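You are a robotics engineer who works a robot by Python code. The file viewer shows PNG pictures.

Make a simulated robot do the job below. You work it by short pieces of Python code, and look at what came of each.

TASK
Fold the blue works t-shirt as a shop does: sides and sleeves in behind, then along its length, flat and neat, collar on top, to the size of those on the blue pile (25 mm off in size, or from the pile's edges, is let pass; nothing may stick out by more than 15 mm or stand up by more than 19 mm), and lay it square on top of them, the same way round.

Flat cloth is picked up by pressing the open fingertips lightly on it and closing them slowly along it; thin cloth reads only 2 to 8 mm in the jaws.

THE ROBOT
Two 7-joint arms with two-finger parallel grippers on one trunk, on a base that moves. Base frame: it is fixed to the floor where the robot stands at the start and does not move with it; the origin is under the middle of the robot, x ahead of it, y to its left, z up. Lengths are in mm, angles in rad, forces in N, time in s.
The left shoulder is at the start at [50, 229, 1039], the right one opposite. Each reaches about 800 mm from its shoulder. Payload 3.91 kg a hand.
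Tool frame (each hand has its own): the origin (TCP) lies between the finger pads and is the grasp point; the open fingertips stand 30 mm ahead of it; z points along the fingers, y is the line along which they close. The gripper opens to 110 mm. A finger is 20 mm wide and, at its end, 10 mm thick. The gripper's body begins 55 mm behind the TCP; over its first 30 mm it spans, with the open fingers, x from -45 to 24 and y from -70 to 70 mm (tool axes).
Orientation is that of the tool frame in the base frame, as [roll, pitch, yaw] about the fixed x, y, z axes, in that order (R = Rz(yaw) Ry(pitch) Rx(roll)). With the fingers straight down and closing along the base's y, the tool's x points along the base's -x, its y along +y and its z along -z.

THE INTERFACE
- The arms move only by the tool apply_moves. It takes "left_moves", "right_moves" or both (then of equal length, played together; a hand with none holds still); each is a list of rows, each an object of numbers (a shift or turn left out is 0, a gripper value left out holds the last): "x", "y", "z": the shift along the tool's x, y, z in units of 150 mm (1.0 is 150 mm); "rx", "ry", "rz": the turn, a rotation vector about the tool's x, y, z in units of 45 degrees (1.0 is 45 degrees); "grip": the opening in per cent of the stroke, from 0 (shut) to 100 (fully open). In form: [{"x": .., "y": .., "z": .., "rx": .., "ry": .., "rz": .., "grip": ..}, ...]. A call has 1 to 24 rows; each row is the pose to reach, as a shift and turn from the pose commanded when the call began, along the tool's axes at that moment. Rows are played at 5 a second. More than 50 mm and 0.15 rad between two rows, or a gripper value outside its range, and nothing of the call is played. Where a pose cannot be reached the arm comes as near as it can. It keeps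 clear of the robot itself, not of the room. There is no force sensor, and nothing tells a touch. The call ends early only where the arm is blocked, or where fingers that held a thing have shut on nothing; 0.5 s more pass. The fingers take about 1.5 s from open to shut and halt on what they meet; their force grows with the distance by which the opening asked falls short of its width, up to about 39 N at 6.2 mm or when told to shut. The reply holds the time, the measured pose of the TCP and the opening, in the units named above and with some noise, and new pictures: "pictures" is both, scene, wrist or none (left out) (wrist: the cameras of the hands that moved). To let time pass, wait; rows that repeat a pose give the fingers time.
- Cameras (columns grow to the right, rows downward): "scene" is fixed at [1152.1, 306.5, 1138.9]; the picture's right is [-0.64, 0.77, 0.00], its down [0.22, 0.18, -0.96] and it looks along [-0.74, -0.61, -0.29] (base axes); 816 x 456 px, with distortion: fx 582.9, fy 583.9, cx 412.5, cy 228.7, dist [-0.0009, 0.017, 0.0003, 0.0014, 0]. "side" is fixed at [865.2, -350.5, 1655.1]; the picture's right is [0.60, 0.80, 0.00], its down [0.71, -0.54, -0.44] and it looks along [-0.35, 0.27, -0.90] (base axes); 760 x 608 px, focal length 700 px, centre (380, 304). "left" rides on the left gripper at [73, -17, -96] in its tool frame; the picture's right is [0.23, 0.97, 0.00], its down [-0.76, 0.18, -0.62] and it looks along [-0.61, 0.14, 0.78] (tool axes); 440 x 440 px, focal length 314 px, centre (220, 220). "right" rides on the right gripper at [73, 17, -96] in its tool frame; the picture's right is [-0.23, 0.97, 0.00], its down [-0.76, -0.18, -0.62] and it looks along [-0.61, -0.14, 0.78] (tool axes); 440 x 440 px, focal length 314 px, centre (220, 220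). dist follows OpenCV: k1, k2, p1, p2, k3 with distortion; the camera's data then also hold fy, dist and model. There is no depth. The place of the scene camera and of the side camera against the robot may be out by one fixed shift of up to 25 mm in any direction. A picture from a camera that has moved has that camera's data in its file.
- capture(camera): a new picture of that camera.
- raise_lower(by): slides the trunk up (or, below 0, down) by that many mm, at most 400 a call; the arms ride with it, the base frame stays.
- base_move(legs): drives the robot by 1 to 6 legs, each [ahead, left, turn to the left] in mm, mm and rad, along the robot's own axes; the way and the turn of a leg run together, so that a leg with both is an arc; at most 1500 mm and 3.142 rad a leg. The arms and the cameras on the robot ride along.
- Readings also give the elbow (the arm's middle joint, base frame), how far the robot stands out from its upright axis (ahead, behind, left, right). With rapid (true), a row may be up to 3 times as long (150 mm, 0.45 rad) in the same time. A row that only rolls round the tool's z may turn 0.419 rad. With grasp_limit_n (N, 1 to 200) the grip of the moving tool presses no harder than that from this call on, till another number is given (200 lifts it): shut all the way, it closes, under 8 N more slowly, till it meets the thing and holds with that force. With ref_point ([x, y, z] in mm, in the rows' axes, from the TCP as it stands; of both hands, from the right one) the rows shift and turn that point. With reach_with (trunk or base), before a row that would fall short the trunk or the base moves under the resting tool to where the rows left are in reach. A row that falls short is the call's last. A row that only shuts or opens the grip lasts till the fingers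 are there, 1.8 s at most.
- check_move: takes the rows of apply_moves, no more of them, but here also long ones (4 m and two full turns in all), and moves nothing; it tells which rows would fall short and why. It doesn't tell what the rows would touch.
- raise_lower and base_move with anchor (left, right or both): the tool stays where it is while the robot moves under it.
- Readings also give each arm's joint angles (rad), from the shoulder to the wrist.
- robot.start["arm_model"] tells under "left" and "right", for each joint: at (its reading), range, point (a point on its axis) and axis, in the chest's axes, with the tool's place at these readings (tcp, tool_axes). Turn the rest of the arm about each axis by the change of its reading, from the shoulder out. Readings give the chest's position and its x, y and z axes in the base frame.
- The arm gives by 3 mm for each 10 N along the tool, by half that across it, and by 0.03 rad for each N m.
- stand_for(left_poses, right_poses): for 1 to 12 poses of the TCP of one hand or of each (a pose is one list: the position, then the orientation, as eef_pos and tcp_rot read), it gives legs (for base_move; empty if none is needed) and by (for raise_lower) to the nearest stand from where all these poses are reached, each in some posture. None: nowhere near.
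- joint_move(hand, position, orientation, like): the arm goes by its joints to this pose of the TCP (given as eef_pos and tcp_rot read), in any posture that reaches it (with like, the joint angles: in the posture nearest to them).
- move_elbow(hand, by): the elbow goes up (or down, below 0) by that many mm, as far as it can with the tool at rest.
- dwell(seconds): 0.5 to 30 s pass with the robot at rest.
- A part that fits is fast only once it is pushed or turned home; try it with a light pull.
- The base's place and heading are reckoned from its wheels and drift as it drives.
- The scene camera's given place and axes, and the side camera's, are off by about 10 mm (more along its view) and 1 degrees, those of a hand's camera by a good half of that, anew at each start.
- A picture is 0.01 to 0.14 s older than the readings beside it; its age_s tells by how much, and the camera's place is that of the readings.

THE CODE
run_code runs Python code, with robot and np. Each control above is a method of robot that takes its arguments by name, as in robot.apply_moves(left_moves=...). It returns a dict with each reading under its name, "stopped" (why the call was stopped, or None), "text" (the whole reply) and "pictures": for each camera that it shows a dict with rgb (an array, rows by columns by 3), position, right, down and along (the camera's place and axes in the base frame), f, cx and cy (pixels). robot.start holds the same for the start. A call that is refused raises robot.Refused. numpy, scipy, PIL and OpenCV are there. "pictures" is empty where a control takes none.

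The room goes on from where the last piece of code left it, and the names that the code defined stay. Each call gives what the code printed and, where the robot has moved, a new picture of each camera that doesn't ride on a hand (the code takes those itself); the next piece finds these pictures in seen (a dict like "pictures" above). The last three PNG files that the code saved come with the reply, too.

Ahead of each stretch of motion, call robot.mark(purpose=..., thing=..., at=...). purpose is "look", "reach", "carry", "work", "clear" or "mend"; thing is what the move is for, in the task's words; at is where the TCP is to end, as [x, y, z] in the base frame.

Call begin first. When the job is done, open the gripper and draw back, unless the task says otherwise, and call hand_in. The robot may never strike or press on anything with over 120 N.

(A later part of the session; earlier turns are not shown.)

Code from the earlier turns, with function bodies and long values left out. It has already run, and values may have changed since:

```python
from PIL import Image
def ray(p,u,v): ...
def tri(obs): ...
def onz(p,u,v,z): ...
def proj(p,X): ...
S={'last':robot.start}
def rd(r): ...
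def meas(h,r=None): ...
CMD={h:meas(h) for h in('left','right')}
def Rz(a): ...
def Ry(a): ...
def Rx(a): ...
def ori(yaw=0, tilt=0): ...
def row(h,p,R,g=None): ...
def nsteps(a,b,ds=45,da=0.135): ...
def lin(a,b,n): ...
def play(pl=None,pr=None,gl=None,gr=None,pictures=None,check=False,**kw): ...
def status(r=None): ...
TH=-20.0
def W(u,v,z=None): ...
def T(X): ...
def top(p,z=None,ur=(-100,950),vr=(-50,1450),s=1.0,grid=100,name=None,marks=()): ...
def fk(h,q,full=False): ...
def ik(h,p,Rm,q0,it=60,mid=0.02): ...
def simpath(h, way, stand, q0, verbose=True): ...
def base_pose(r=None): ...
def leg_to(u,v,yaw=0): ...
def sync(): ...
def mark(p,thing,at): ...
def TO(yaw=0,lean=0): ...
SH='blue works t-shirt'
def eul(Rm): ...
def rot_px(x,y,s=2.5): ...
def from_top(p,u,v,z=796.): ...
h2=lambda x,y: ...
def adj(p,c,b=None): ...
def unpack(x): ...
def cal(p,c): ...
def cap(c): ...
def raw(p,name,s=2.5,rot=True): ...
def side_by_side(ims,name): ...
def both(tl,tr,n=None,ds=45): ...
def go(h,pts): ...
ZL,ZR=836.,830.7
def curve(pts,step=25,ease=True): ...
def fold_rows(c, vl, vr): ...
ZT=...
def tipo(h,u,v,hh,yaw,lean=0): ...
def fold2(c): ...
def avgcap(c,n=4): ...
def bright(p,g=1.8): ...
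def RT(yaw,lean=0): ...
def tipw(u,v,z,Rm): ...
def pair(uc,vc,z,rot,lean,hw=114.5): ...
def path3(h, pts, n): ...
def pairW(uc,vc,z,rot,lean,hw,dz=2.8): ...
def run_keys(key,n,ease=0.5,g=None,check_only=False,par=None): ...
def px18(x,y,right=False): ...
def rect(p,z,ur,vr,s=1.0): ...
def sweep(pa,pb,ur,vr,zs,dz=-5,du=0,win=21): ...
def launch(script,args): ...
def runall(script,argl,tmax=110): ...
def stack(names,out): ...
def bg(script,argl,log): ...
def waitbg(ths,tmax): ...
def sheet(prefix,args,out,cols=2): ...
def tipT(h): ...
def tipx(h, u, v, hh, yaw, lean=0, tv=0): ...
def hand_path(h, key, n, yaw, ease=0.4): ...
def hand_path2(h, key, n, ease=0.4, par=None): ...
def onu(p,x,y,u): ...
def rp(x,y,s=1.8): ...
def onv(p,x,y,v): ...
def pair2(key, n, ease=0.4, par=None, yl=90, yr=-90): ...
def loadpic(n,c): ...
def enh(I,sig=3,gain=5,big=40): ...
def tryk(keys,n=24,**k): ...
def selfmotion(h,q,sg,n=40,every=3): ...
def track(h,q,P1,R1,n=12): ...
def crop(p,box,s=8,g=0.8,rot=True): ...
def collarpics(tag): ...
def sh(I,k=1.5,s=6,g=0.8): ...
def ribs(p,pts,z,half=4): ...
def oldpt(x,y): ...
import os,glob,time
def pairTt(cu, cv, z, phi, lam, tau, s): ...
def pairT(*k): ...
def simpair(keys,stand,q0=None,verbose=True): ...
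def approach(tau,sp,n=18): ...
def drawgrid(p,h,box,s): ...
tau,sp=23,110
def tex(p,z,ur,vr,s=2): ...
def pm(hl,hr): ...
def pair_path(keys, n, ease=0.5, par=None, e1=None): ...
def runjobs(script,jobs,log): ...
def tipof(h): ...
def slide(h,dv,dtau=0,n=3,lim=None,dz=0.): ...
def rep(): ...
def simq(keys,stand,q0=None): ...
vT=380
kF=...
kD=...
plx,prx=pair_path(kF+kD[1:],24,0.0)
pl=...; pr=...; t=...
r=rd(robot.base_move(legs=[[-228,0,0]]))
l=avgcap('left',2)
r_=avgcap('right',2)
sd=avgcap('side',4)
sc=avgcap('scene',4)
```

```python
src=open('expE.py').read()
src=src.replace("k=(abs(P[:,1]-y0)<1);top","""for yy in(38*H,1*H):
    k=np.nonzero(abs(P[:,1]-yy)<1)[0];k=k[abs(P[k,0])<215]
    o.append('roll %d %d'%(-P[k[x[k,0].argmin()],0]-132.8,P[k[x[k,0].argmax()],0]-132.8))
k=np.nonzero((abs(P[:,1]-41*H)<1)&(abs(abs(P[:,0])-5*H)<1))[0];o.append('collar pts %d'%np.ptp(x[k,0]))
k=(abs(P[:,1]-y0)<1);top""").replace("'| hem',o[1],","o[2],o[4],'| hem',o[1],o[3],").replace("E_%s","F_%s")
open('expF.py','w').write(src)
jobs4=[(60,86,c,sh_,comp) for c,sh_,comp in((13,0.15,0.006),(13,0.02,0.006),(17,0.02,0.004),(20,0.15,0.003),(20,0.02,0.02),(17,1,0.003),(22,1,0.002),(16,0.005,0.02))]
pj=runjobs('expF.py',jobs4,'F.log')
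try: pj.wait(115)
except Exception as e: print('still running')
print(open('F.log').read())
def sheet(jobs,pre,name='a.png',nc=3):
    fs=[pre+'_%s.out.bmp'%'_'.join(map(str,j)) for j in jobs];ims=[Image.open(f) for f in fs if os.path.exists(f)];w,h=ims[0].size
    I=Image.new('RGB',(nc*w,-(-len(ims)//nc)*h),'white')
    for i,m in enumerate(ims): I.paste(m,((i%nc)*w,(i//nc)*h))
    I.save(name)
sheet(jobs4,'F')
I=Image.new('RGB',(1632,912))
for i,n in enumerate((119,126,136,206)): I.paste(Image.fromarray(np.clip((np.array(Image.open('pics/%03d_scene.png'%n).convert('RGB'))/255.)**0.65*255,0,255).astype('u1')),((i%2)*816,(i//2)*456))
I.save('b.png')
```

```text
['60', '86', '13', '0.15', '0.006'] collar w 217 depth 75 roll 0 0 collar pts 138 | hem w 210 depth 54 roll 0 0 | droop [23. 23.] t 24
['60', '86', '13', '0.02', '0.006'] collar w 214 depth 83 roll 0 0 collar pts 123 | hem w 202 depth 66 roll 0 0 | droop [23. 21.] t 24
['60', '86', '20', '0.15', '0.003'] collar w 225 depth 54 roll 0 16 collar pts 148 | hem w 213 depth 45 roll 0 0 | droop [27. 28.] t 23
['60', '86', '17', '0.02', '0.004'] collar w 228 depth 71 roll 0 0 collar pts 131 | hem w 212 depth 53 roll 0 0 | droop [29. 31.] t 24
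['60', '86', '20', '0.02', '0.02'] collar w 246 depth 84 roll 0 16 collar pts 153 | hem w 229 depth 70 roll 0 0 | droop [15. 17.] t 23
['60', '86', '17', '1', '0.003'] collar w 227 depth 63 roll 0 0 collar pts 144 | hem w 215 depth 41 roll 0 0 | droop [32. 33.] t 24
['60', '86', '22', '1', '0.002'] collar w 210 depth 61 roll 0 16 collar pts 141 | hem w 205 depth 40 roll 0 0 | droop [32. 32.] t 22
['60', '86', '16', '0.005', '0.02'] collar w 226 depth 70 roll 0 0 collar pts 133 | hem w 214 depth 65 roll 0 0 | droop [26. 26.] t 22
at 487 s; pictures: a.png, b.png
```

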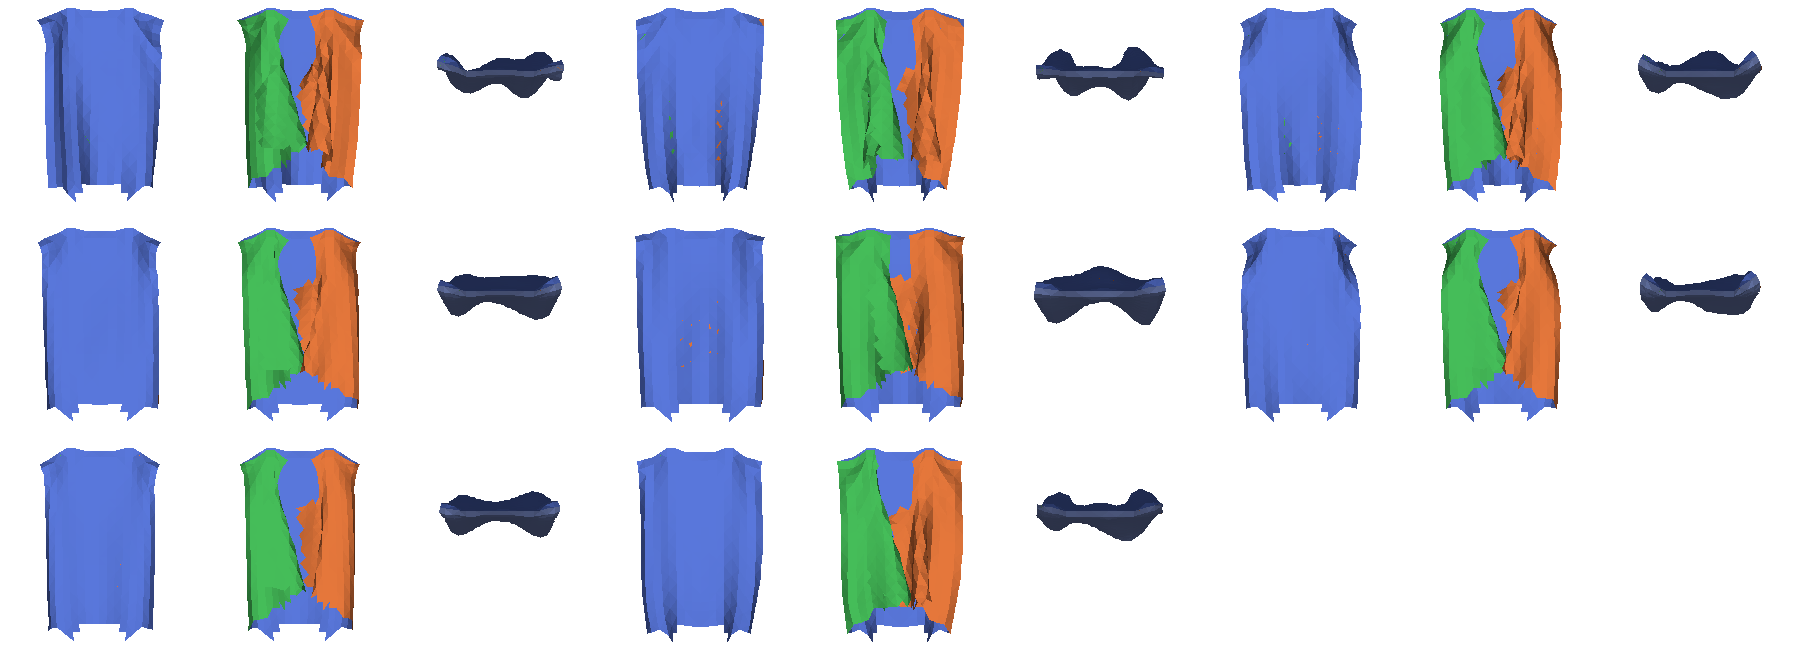

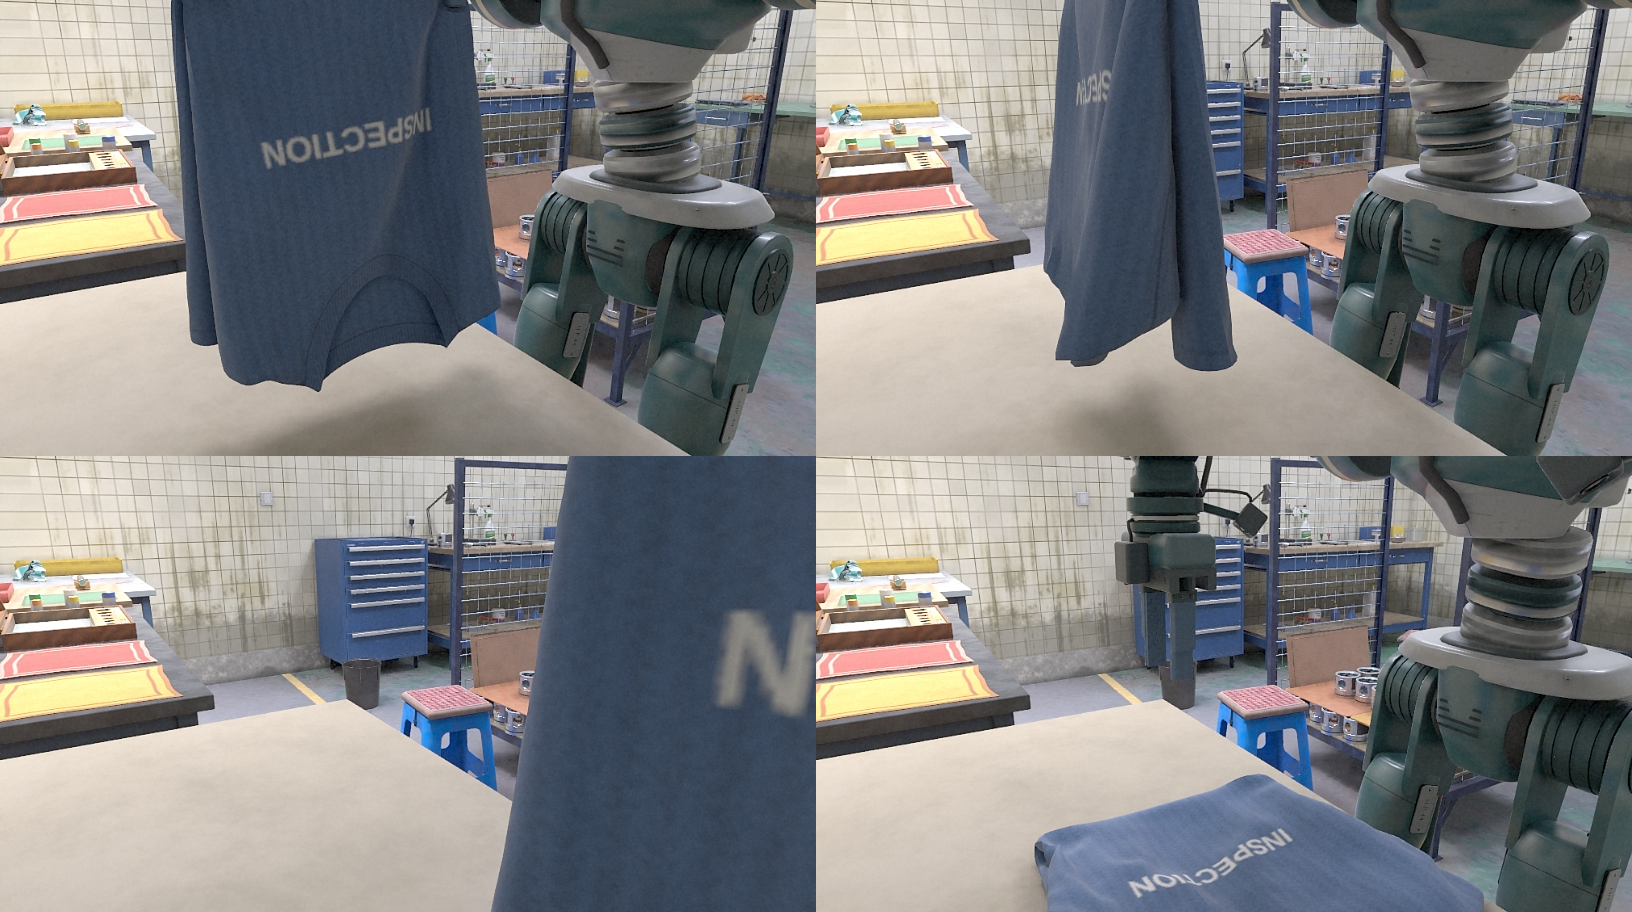

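```python
k0=(-10,381.5,831.3,0,28,23,111)
print([np.round(Rz(-TH)@(CMD[h][0]-pairT(*k0)[i][0]),1) for i,h in enumerate(('left','right'))])
def chk(keys,n=24,**k):
    pl,pr=pair_path(keys,n,0.0,**k);t=play(pl,pr,0,0,check=True);return t[:520]
print(1,chk([k0,(-24,381.5,815,0,30,23,111)],4))
print(2,chk([k0,(-24,381.5,815,0,28,23,111),(-22,381.5,815,0,35,40,100),(-20,381.5,812,0,52,52,90),(-18,381.5,810,0,75,52,87)]))
print(3,chk([k0,(-24,381.5,815,0,28,23,111),(-22,381.5,815,0,30,45,100),(-20,381.5,812,0,45,58,90),(-20,381.5,812,0,70,58,90),(-18,381.5,810,0,85,52,87)]))
print(4,chk([k0,(-24,381.5,815,0,28,23,111),(-22,381.5,815,0,35,40,100),(-20,381.5,812,0,50,52,90),(-18,381.5,810,0,62,52,87)]))
for h in('left','right'):
    print(h);selfmotion(h,np.array(S['last'][h+'_joint angles']),-1,24,4)
```

```text
[array([ 2.4,  0.1, -0.1]), array([-2.6, -0.1,  0.2])]
1 every row is in reach
2 every row is in reach
3 every row is in reach
4 every row is in reach
left
   [ 0.9  0.8 -1.6  1.8 -2.5  0.7 -0.3] [ 236.  429. -148.]
   [ 0.7  0.7 -1.3  1.8 -2.5  0.8 -0.6] [ 203.  423. -188.]
   [ 0.4  0.7 -0.9  1.8 -2.5  0.9 -0.8] [ 167.  403. -229.]
   [ 0.2  0.5 -0.7  1.8 -2.6  1.  -1. ] [ 130.  363. -268.]
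   [ 0.1  0.3 -0.4  1.8 -2.7  1.2 -1.3] [  98.  303. -298.]
   [ 0.   0.  -0.1  1.8 -2.8  1.3 -1.5] [  79.  228. -309.]
right
   [ 0.8  0.5 -1.5  1.7 -2.6  0.8 -0.3] [ 251. -364. -194.]
   [ 0.6  0.5 -1.2  1.7 -2.7  0.9 -0.6] [ 209. -350. -238.]
   [ 0.3  0.3 -0.9  1.7 -2.7  1.  -0.8] [ 164. -318. -275.]
   [ 0.2  0.1 -0.6  1.7 -2.8  1.1 -1.1] [ 122. -265. -300.]
   [ 0.1 -0.1 -0.3  1.7 -2.9  1.2 -1.4] [  88. -197. -307.]
   [ 0.  -0.3 -0.1  1.7 -3.1  1.2 -1.6] [  71. -124. -292.]
at 489 s; pictures: scene, side
```

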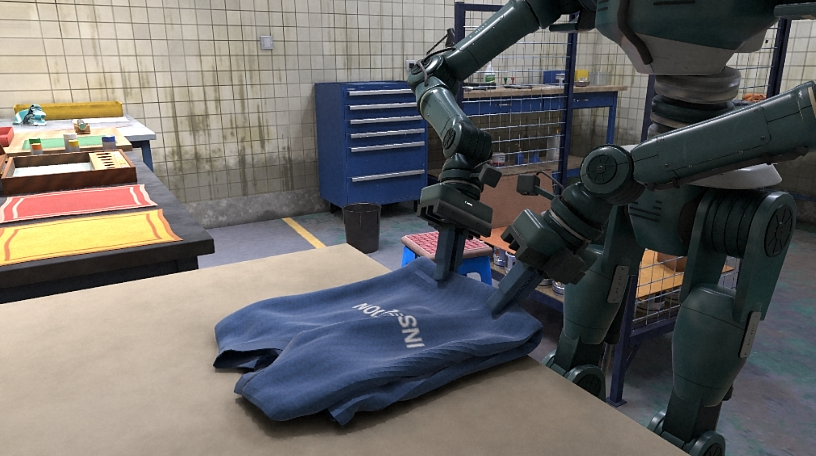

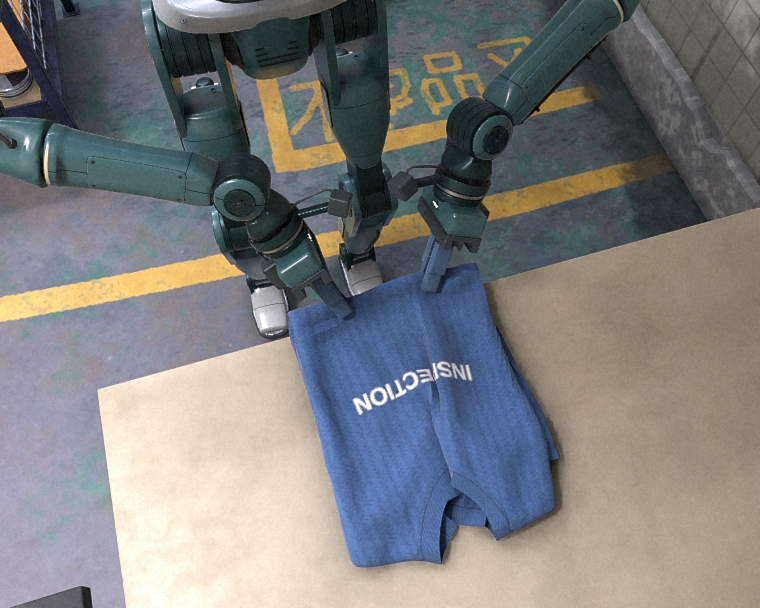

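```python
l=avgcap('left',3);r_=avgcap('right',3)
side_by_side([top(l,ZT+3,(-80,120),(300,560),3.4,20),top(r_,ZT-2.3,(-80,120),(220,480),3.4,20)],'a.png')
def hand_pts(op):
    P=[]
    g=np.linspace(0,1,5)
    for a in g:
        for b in g:
            for z in(-55,-70,-85,-100): P.append((-24+48*a,-70+140*b,z))
            for z in(-55,-85): P.append((-45,-18+36*b,z))
    F=[]
    for sy in(-1,1):
        for x in(-10,10):
            for z in np.linspace(30,-55,8):
                for t in(0,10 if z>0 else 16): F.append((x,sy*(op/2+t),z))
    return np.array(P,float),np.array(F,float)
def clear_table(keys,ops,ue):
    for k,op in zip(keys,ops):
        o=pairTt(*k);out=[]
        for h in('left',):
            p,Rm=o[h];dz=(ZL-30-ZT)
            for Q in hand_pts(op):
                X=p+Q@Rm.T;X[:,2]-=dz
                du=np.maximum(ue-X[:,0],0);dzz=np.maximum(X[:,2]-ZT,0);d=np.hypot(du,dzz)
                ins=(X[:,0]>ue)&(X[:,2]<ZT);d[ins]=-np.minimum(X[ins,0]-ue,ZT-X[ins,2]);out.append(round(d.min(),1))
        print(k,op,'body, fingers clearance',out)
clear_table([(-24,381.5,815,0,28,23,111),(-24,381.5,815,0,28,23,111),(-24,381.5,815,0,35,40,100),(-22,381.5,812,0,52,52,90),(-20,381.5,810,0,75,52,87),(-20,381.5,810,0,75,52,87)],[6,25,35,45,45,6],-6)
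```

```text
(-24, 381.5, 815, 0, 28, 23, 111) 6 body, fingers clearance [np.float64(79.7), np.float64(15.4)]
(-24, 381.5, 815, 0, 28, 23, 111) 25 body, fingers clearance [np.float64(79.7), np.float64(15.3)]
(-24, 381.5, 815, 0, 35, 40, 100) 35 body, fingers clearance [np.float64(56.4), np.float64(16.8)]
(-22, 381.5, 812, 0, 52, 52, 90) 45 body, fingers clearance [np.float64(35.1), np.float64(21.9)]
(-20, 381.5, 810, 0, 75, 52, 87) 45 body, fingers clearance [np.float64(32.4), np.float64(12.2)]
(-20, 381.5, 810, 0, 75, 52, 87) 6 body, fingers clearance [np.float64(32.4), np.float64(7.5)]
at 490 s; pictures: a.png
```

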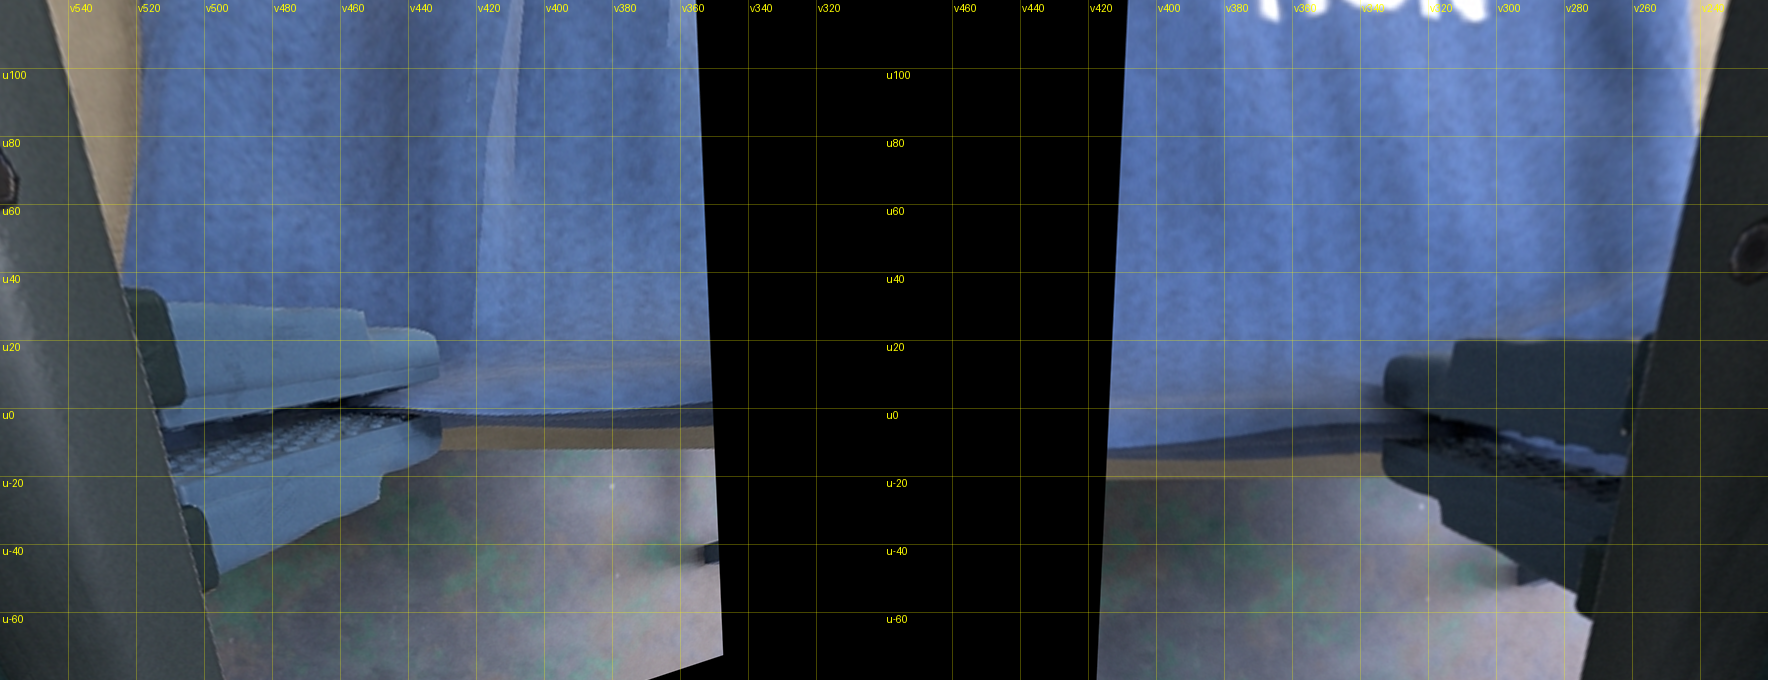

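```python
mark('mend',SH,W(-40,381,815))
k1_=(-26,381.5,815,0,30,23,110)
pl,pr=pair_path([k0,k1_],4,0.6)
r=play(pl+[pl[-1]]*2,pr+[pr[-1]]*2,[0,0,0,0,13,22],[0,0,0,0,13,22]);rep()
kR=[k1_,(-27,381.5,814,0,38,38,106),(-26,381.5,812,0,54,49,102),(-25,381.5,810,0,74,51,100)]
pl,pr=pair_path(kR,14,0.6,par=[0,1,2,3])
G=[22,25,28,31,34,37,40,43]+[43]*6
t=play(pl,pr,G,G,check=True);print(t[:300])
if 'fall short' not in t:
    r=play(pl,pr,G,G);status();rep()
l=avgcap('left',2);r_=avgcap('right',2);sd=avgcap('side',4);sc=avgcap('scene',4)
side_by_side([raw(l,None,1.7),raw(r_,None,1.7)],'b.png')
crop(sc,(300,170,680,430),4,0.7,False).save('a.png')
top(sd,ZT+15,(-200,380),(150,620),2.0,50,'c.png')
```

```text
left tip [-23.9 436.5 817.8] tip err [-0.3 -0.1 -0.2] grip 24.2
right tip [-28.1 326.1 812.3] tip err [ 0.5 -0.3 -0.6] grip 24.2
every row is in reach
left [519.1 -18.7 818.6] err [-0.2  0.9  0.5] ang 0.003 grip 47.2 q [0.459, 0.724, -1.395, 1.342, -2.482, -0.531, -1.255] elb [367.2, 358.1, 1057.1]
right [ 465.3 -155.9  812.9] err [ 1.  -0.1 -0.2] ang 0.004 grip 47.2 q [0.29, 0.483, -1.117, 1.309, -2.827, -0.342, -1.15] elb [77.1, -363.2, 1005.9]
t 495.9 base [71.6, 19.9, -0.353] chest [70.1, 20.1, 1275.0]
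left tip [-23.1 432.4 813.3] tip err [-0.5  0.8  0.4] grip 47.2
right tip [-26.7 331.6 807.8] tip err [ 1.   0.2 -0.2] grip 47.2
at 496 s; pictures: scene, side, b.png, a.png, c.png
```

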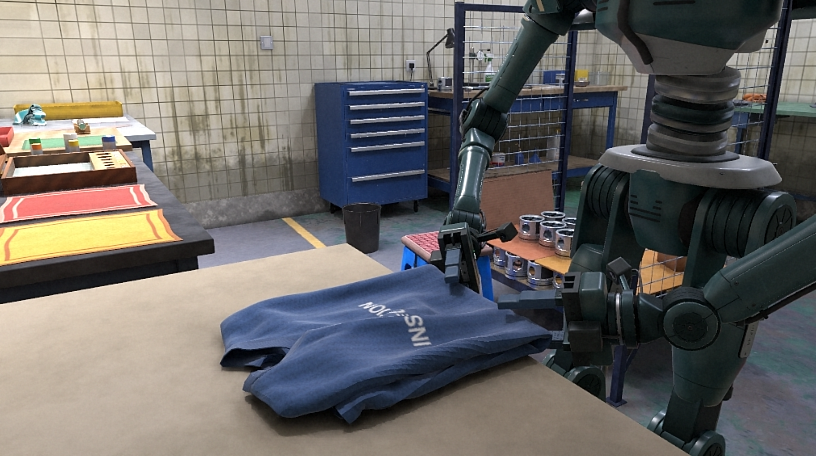

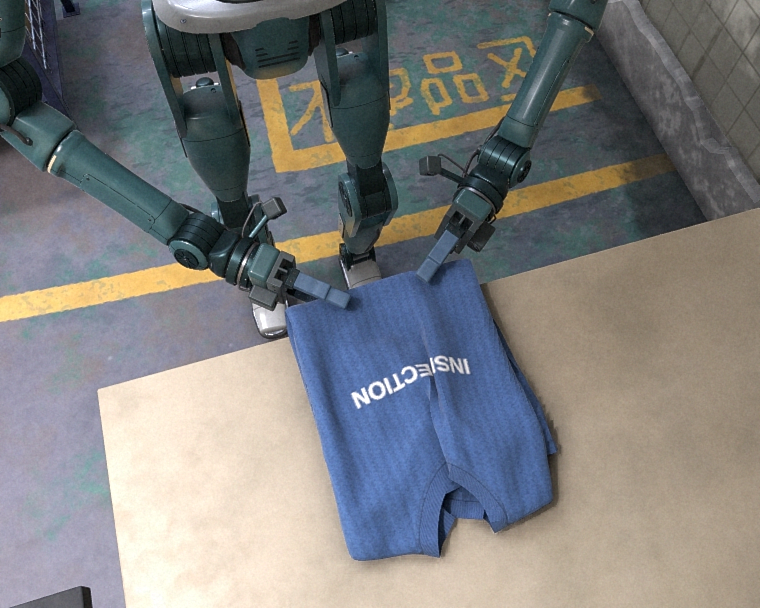

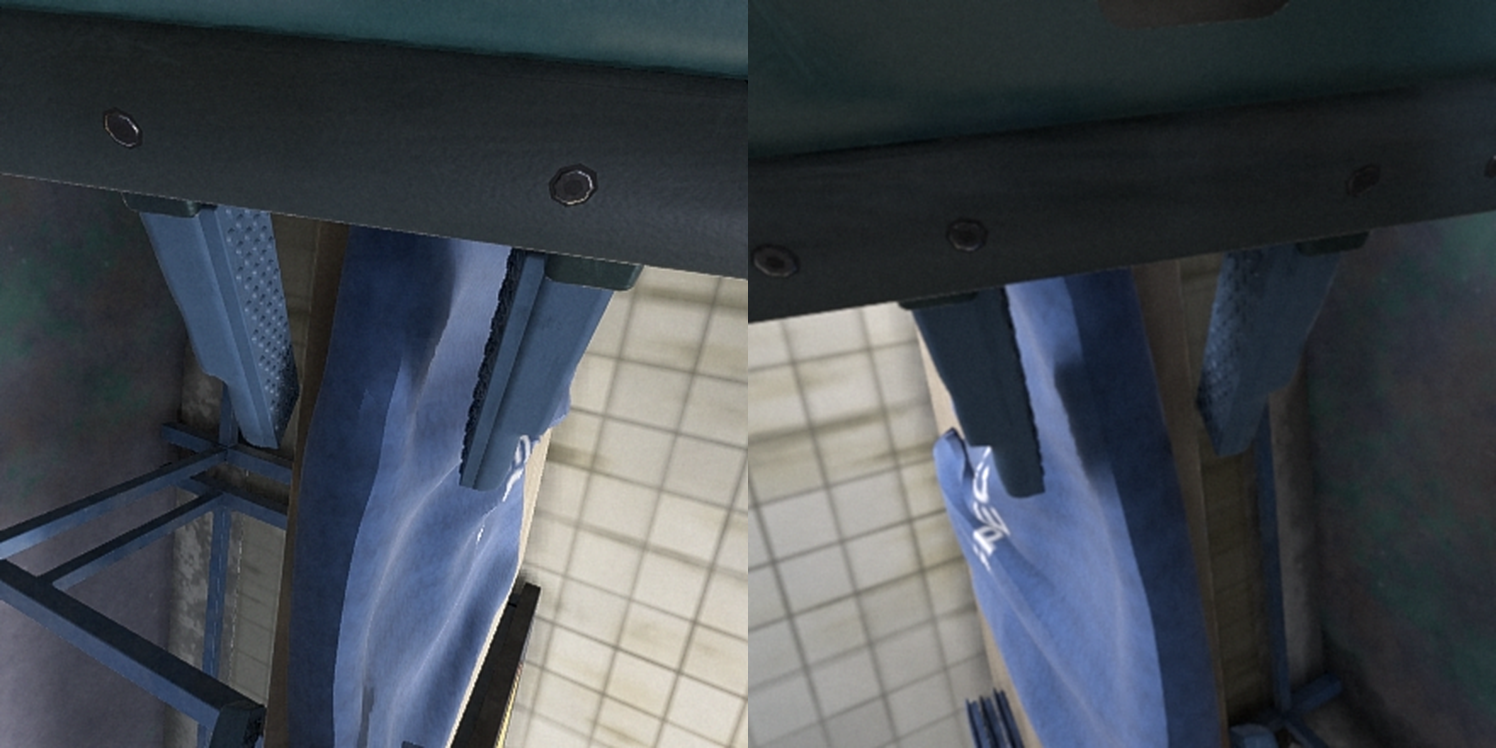

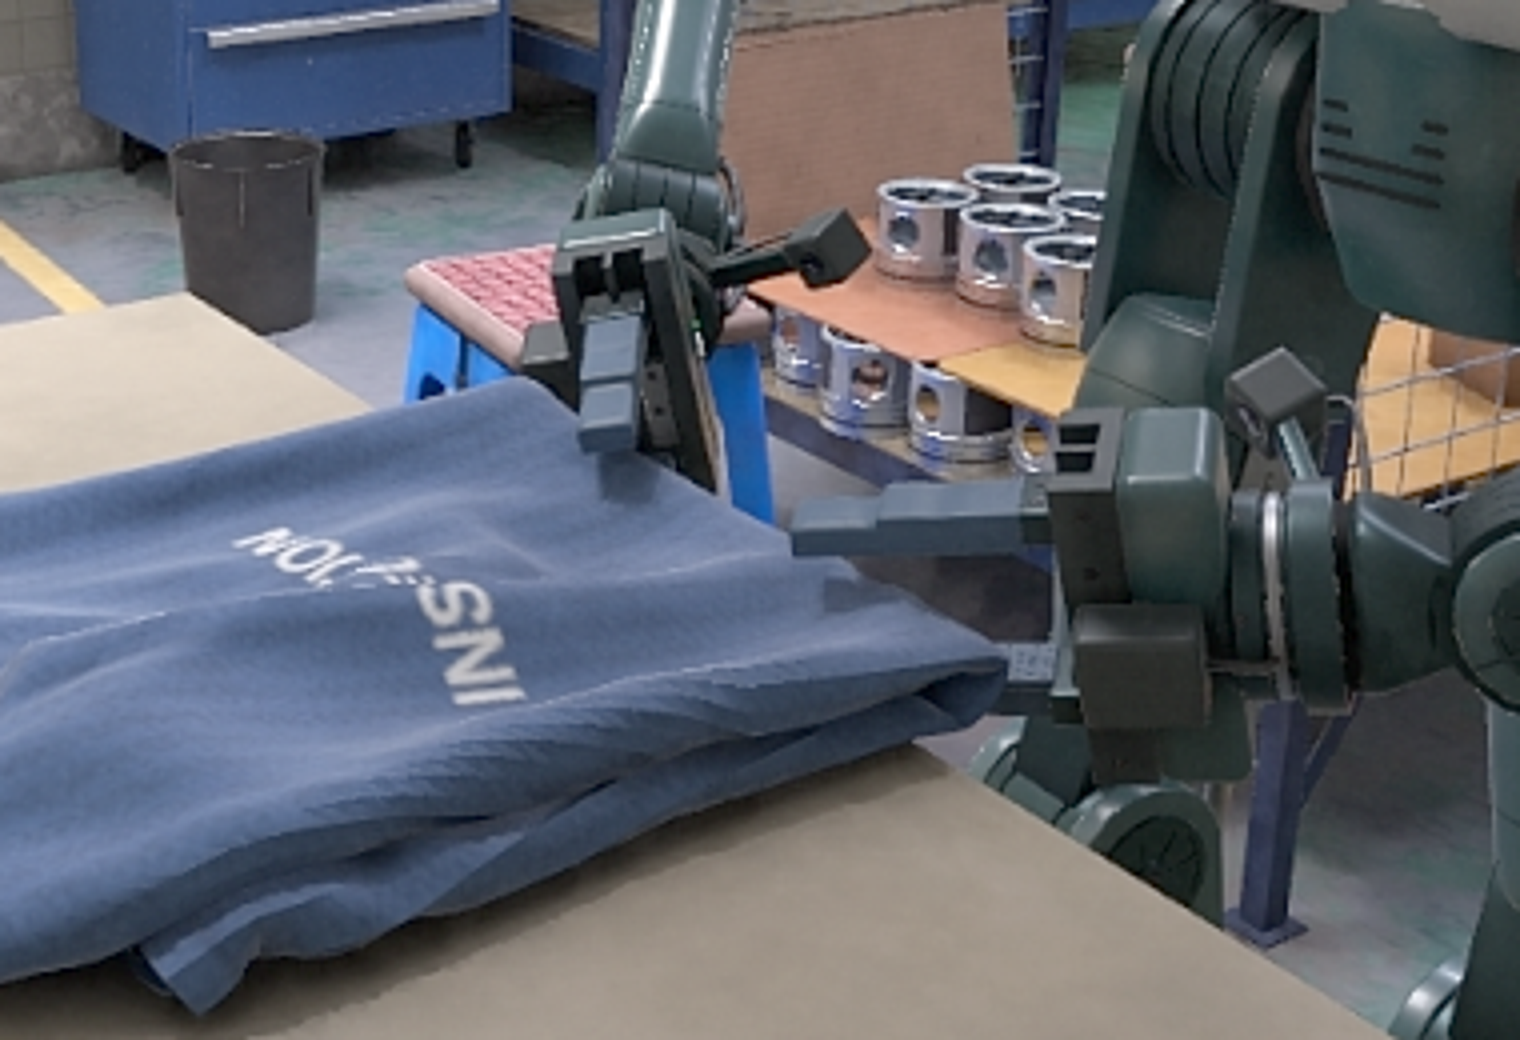

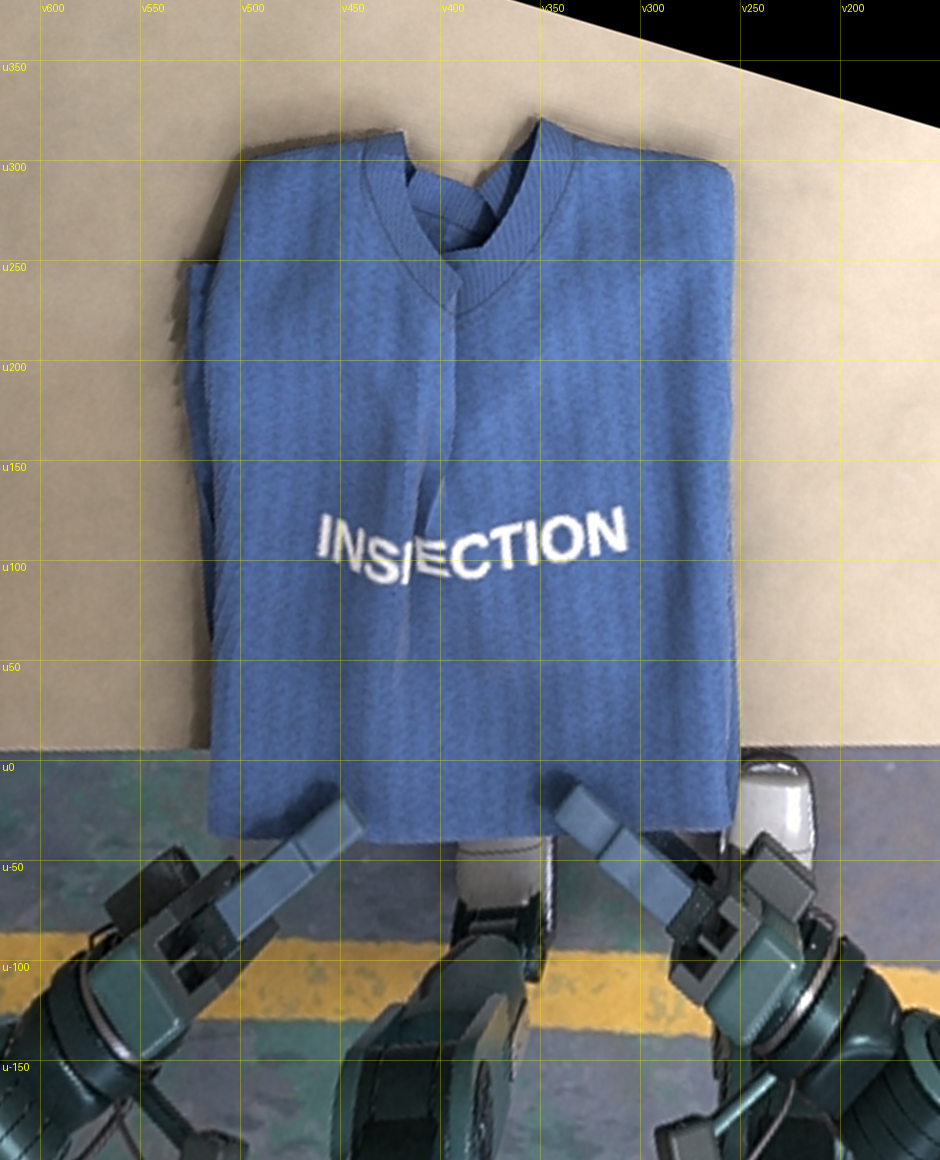

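```python
t2=55
kA=[kR[-1],(-20.2,382.5,812,0,77,t2,83)]
pl,pr=pair_path(kA,4,0.5)
t=play(pl,pr,40,40,check=True);print(t[:300])
if 'fall short' not in t:
    r=play(pl,pr,[43,41,38,36],[43,41,38,36]);rep()
    sd=avgcap('side',4);top(sd,ZT+12,(-130,60),(200,570),4.4,10,'c.png')
    kB=(-20.2,382.5,816,0,77,t2,83)
    l=avgcap('left',2);r_=avgcap('right',2)
    side_by_side([raw(l,None,1.7),raw(r_,None,1.7)],'b.png')
```

```text
every row is in reach
left tip [-17.8 424.  814.9] tip err [ 0.  -0.1 -0. ] grip 38.6
right tip [-22.  340.6 809.3] tip err [ 0.8 -0.3 -0.7] grip 38.2
at 497 s; pictures: scene, side, c.png, b.png
```

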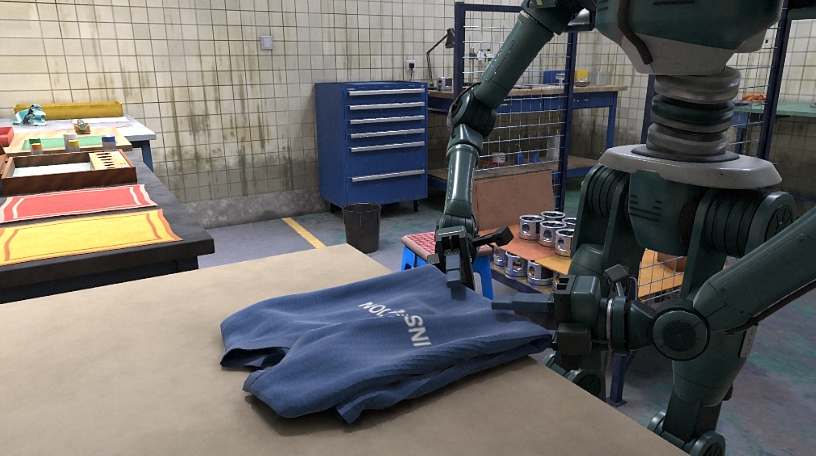

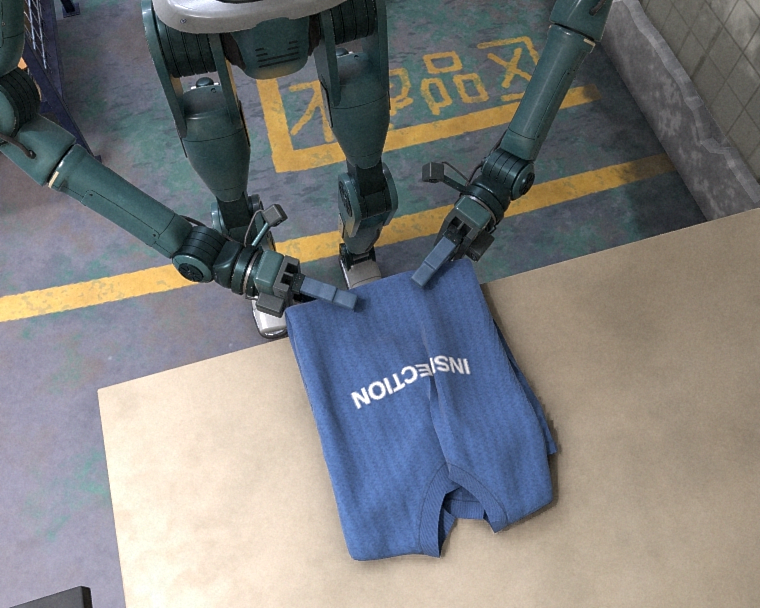

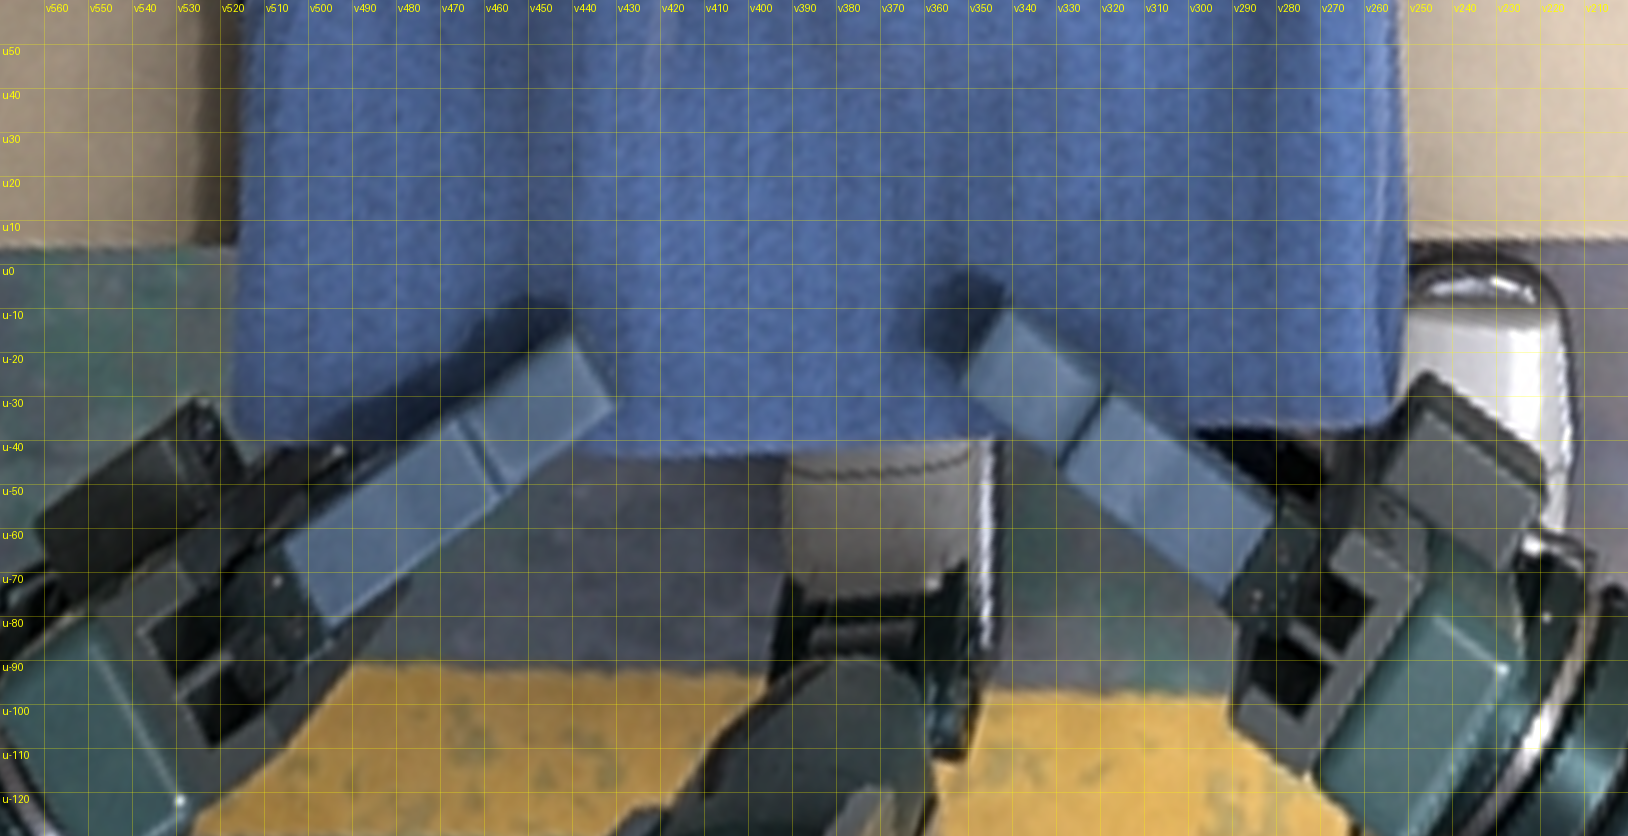

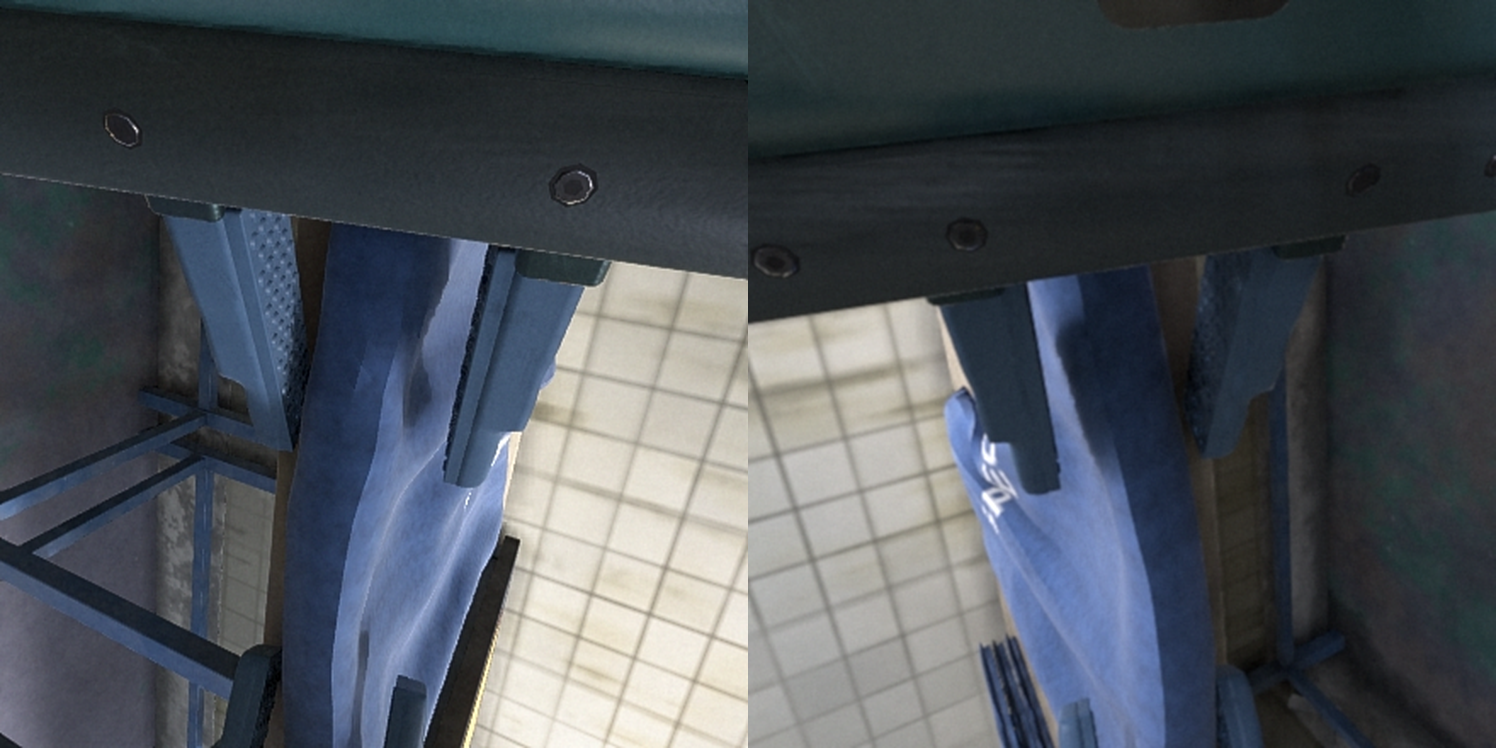

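```python
kB=(-19.5,382.5,816,0,77,t2,83)
pl,pr=pair_path([kA[-1],kB],2,0.,e1=[(3.2,0,0),(-3.2,0,0)])
G=[28,20,14,0,0]
r=play(pl+[pl[-1]]*3,pr+[pr[-1]]*3,G,G);rep()
sd=avgcap('side',4);sc=avgcap('scene',4);top(sd,ZT+22,(-130,60),(200,570),4.4,10,'c.png')
l=avgcap('left',2);r_=avgcap('right',2)
side_by_side([raw(l,None,1.7),raw(r_,None,1.7)],'b.png')
kU=[kB,(0,382.5,850,0,72,t2,83),(60,382.5,940,0,62,t2,83),(140,382.5,1050,0,52,t2,83),(200,382.5,1130,0,46,t2,83),(215,382.5,1200,0,42,t2,83)]
print(chk(kU))
```

```text
left tip [-16.3 424.3 818.9] tip err [ 0.   0.3 -0.1] grip 8.2
right tip [-21.7 340.6 812.5] tip err [ 1.  -0.4 -1.2] grip 7.8
every row is in reach
at 504 s; pictures: scene, side, c.png, b.png
```

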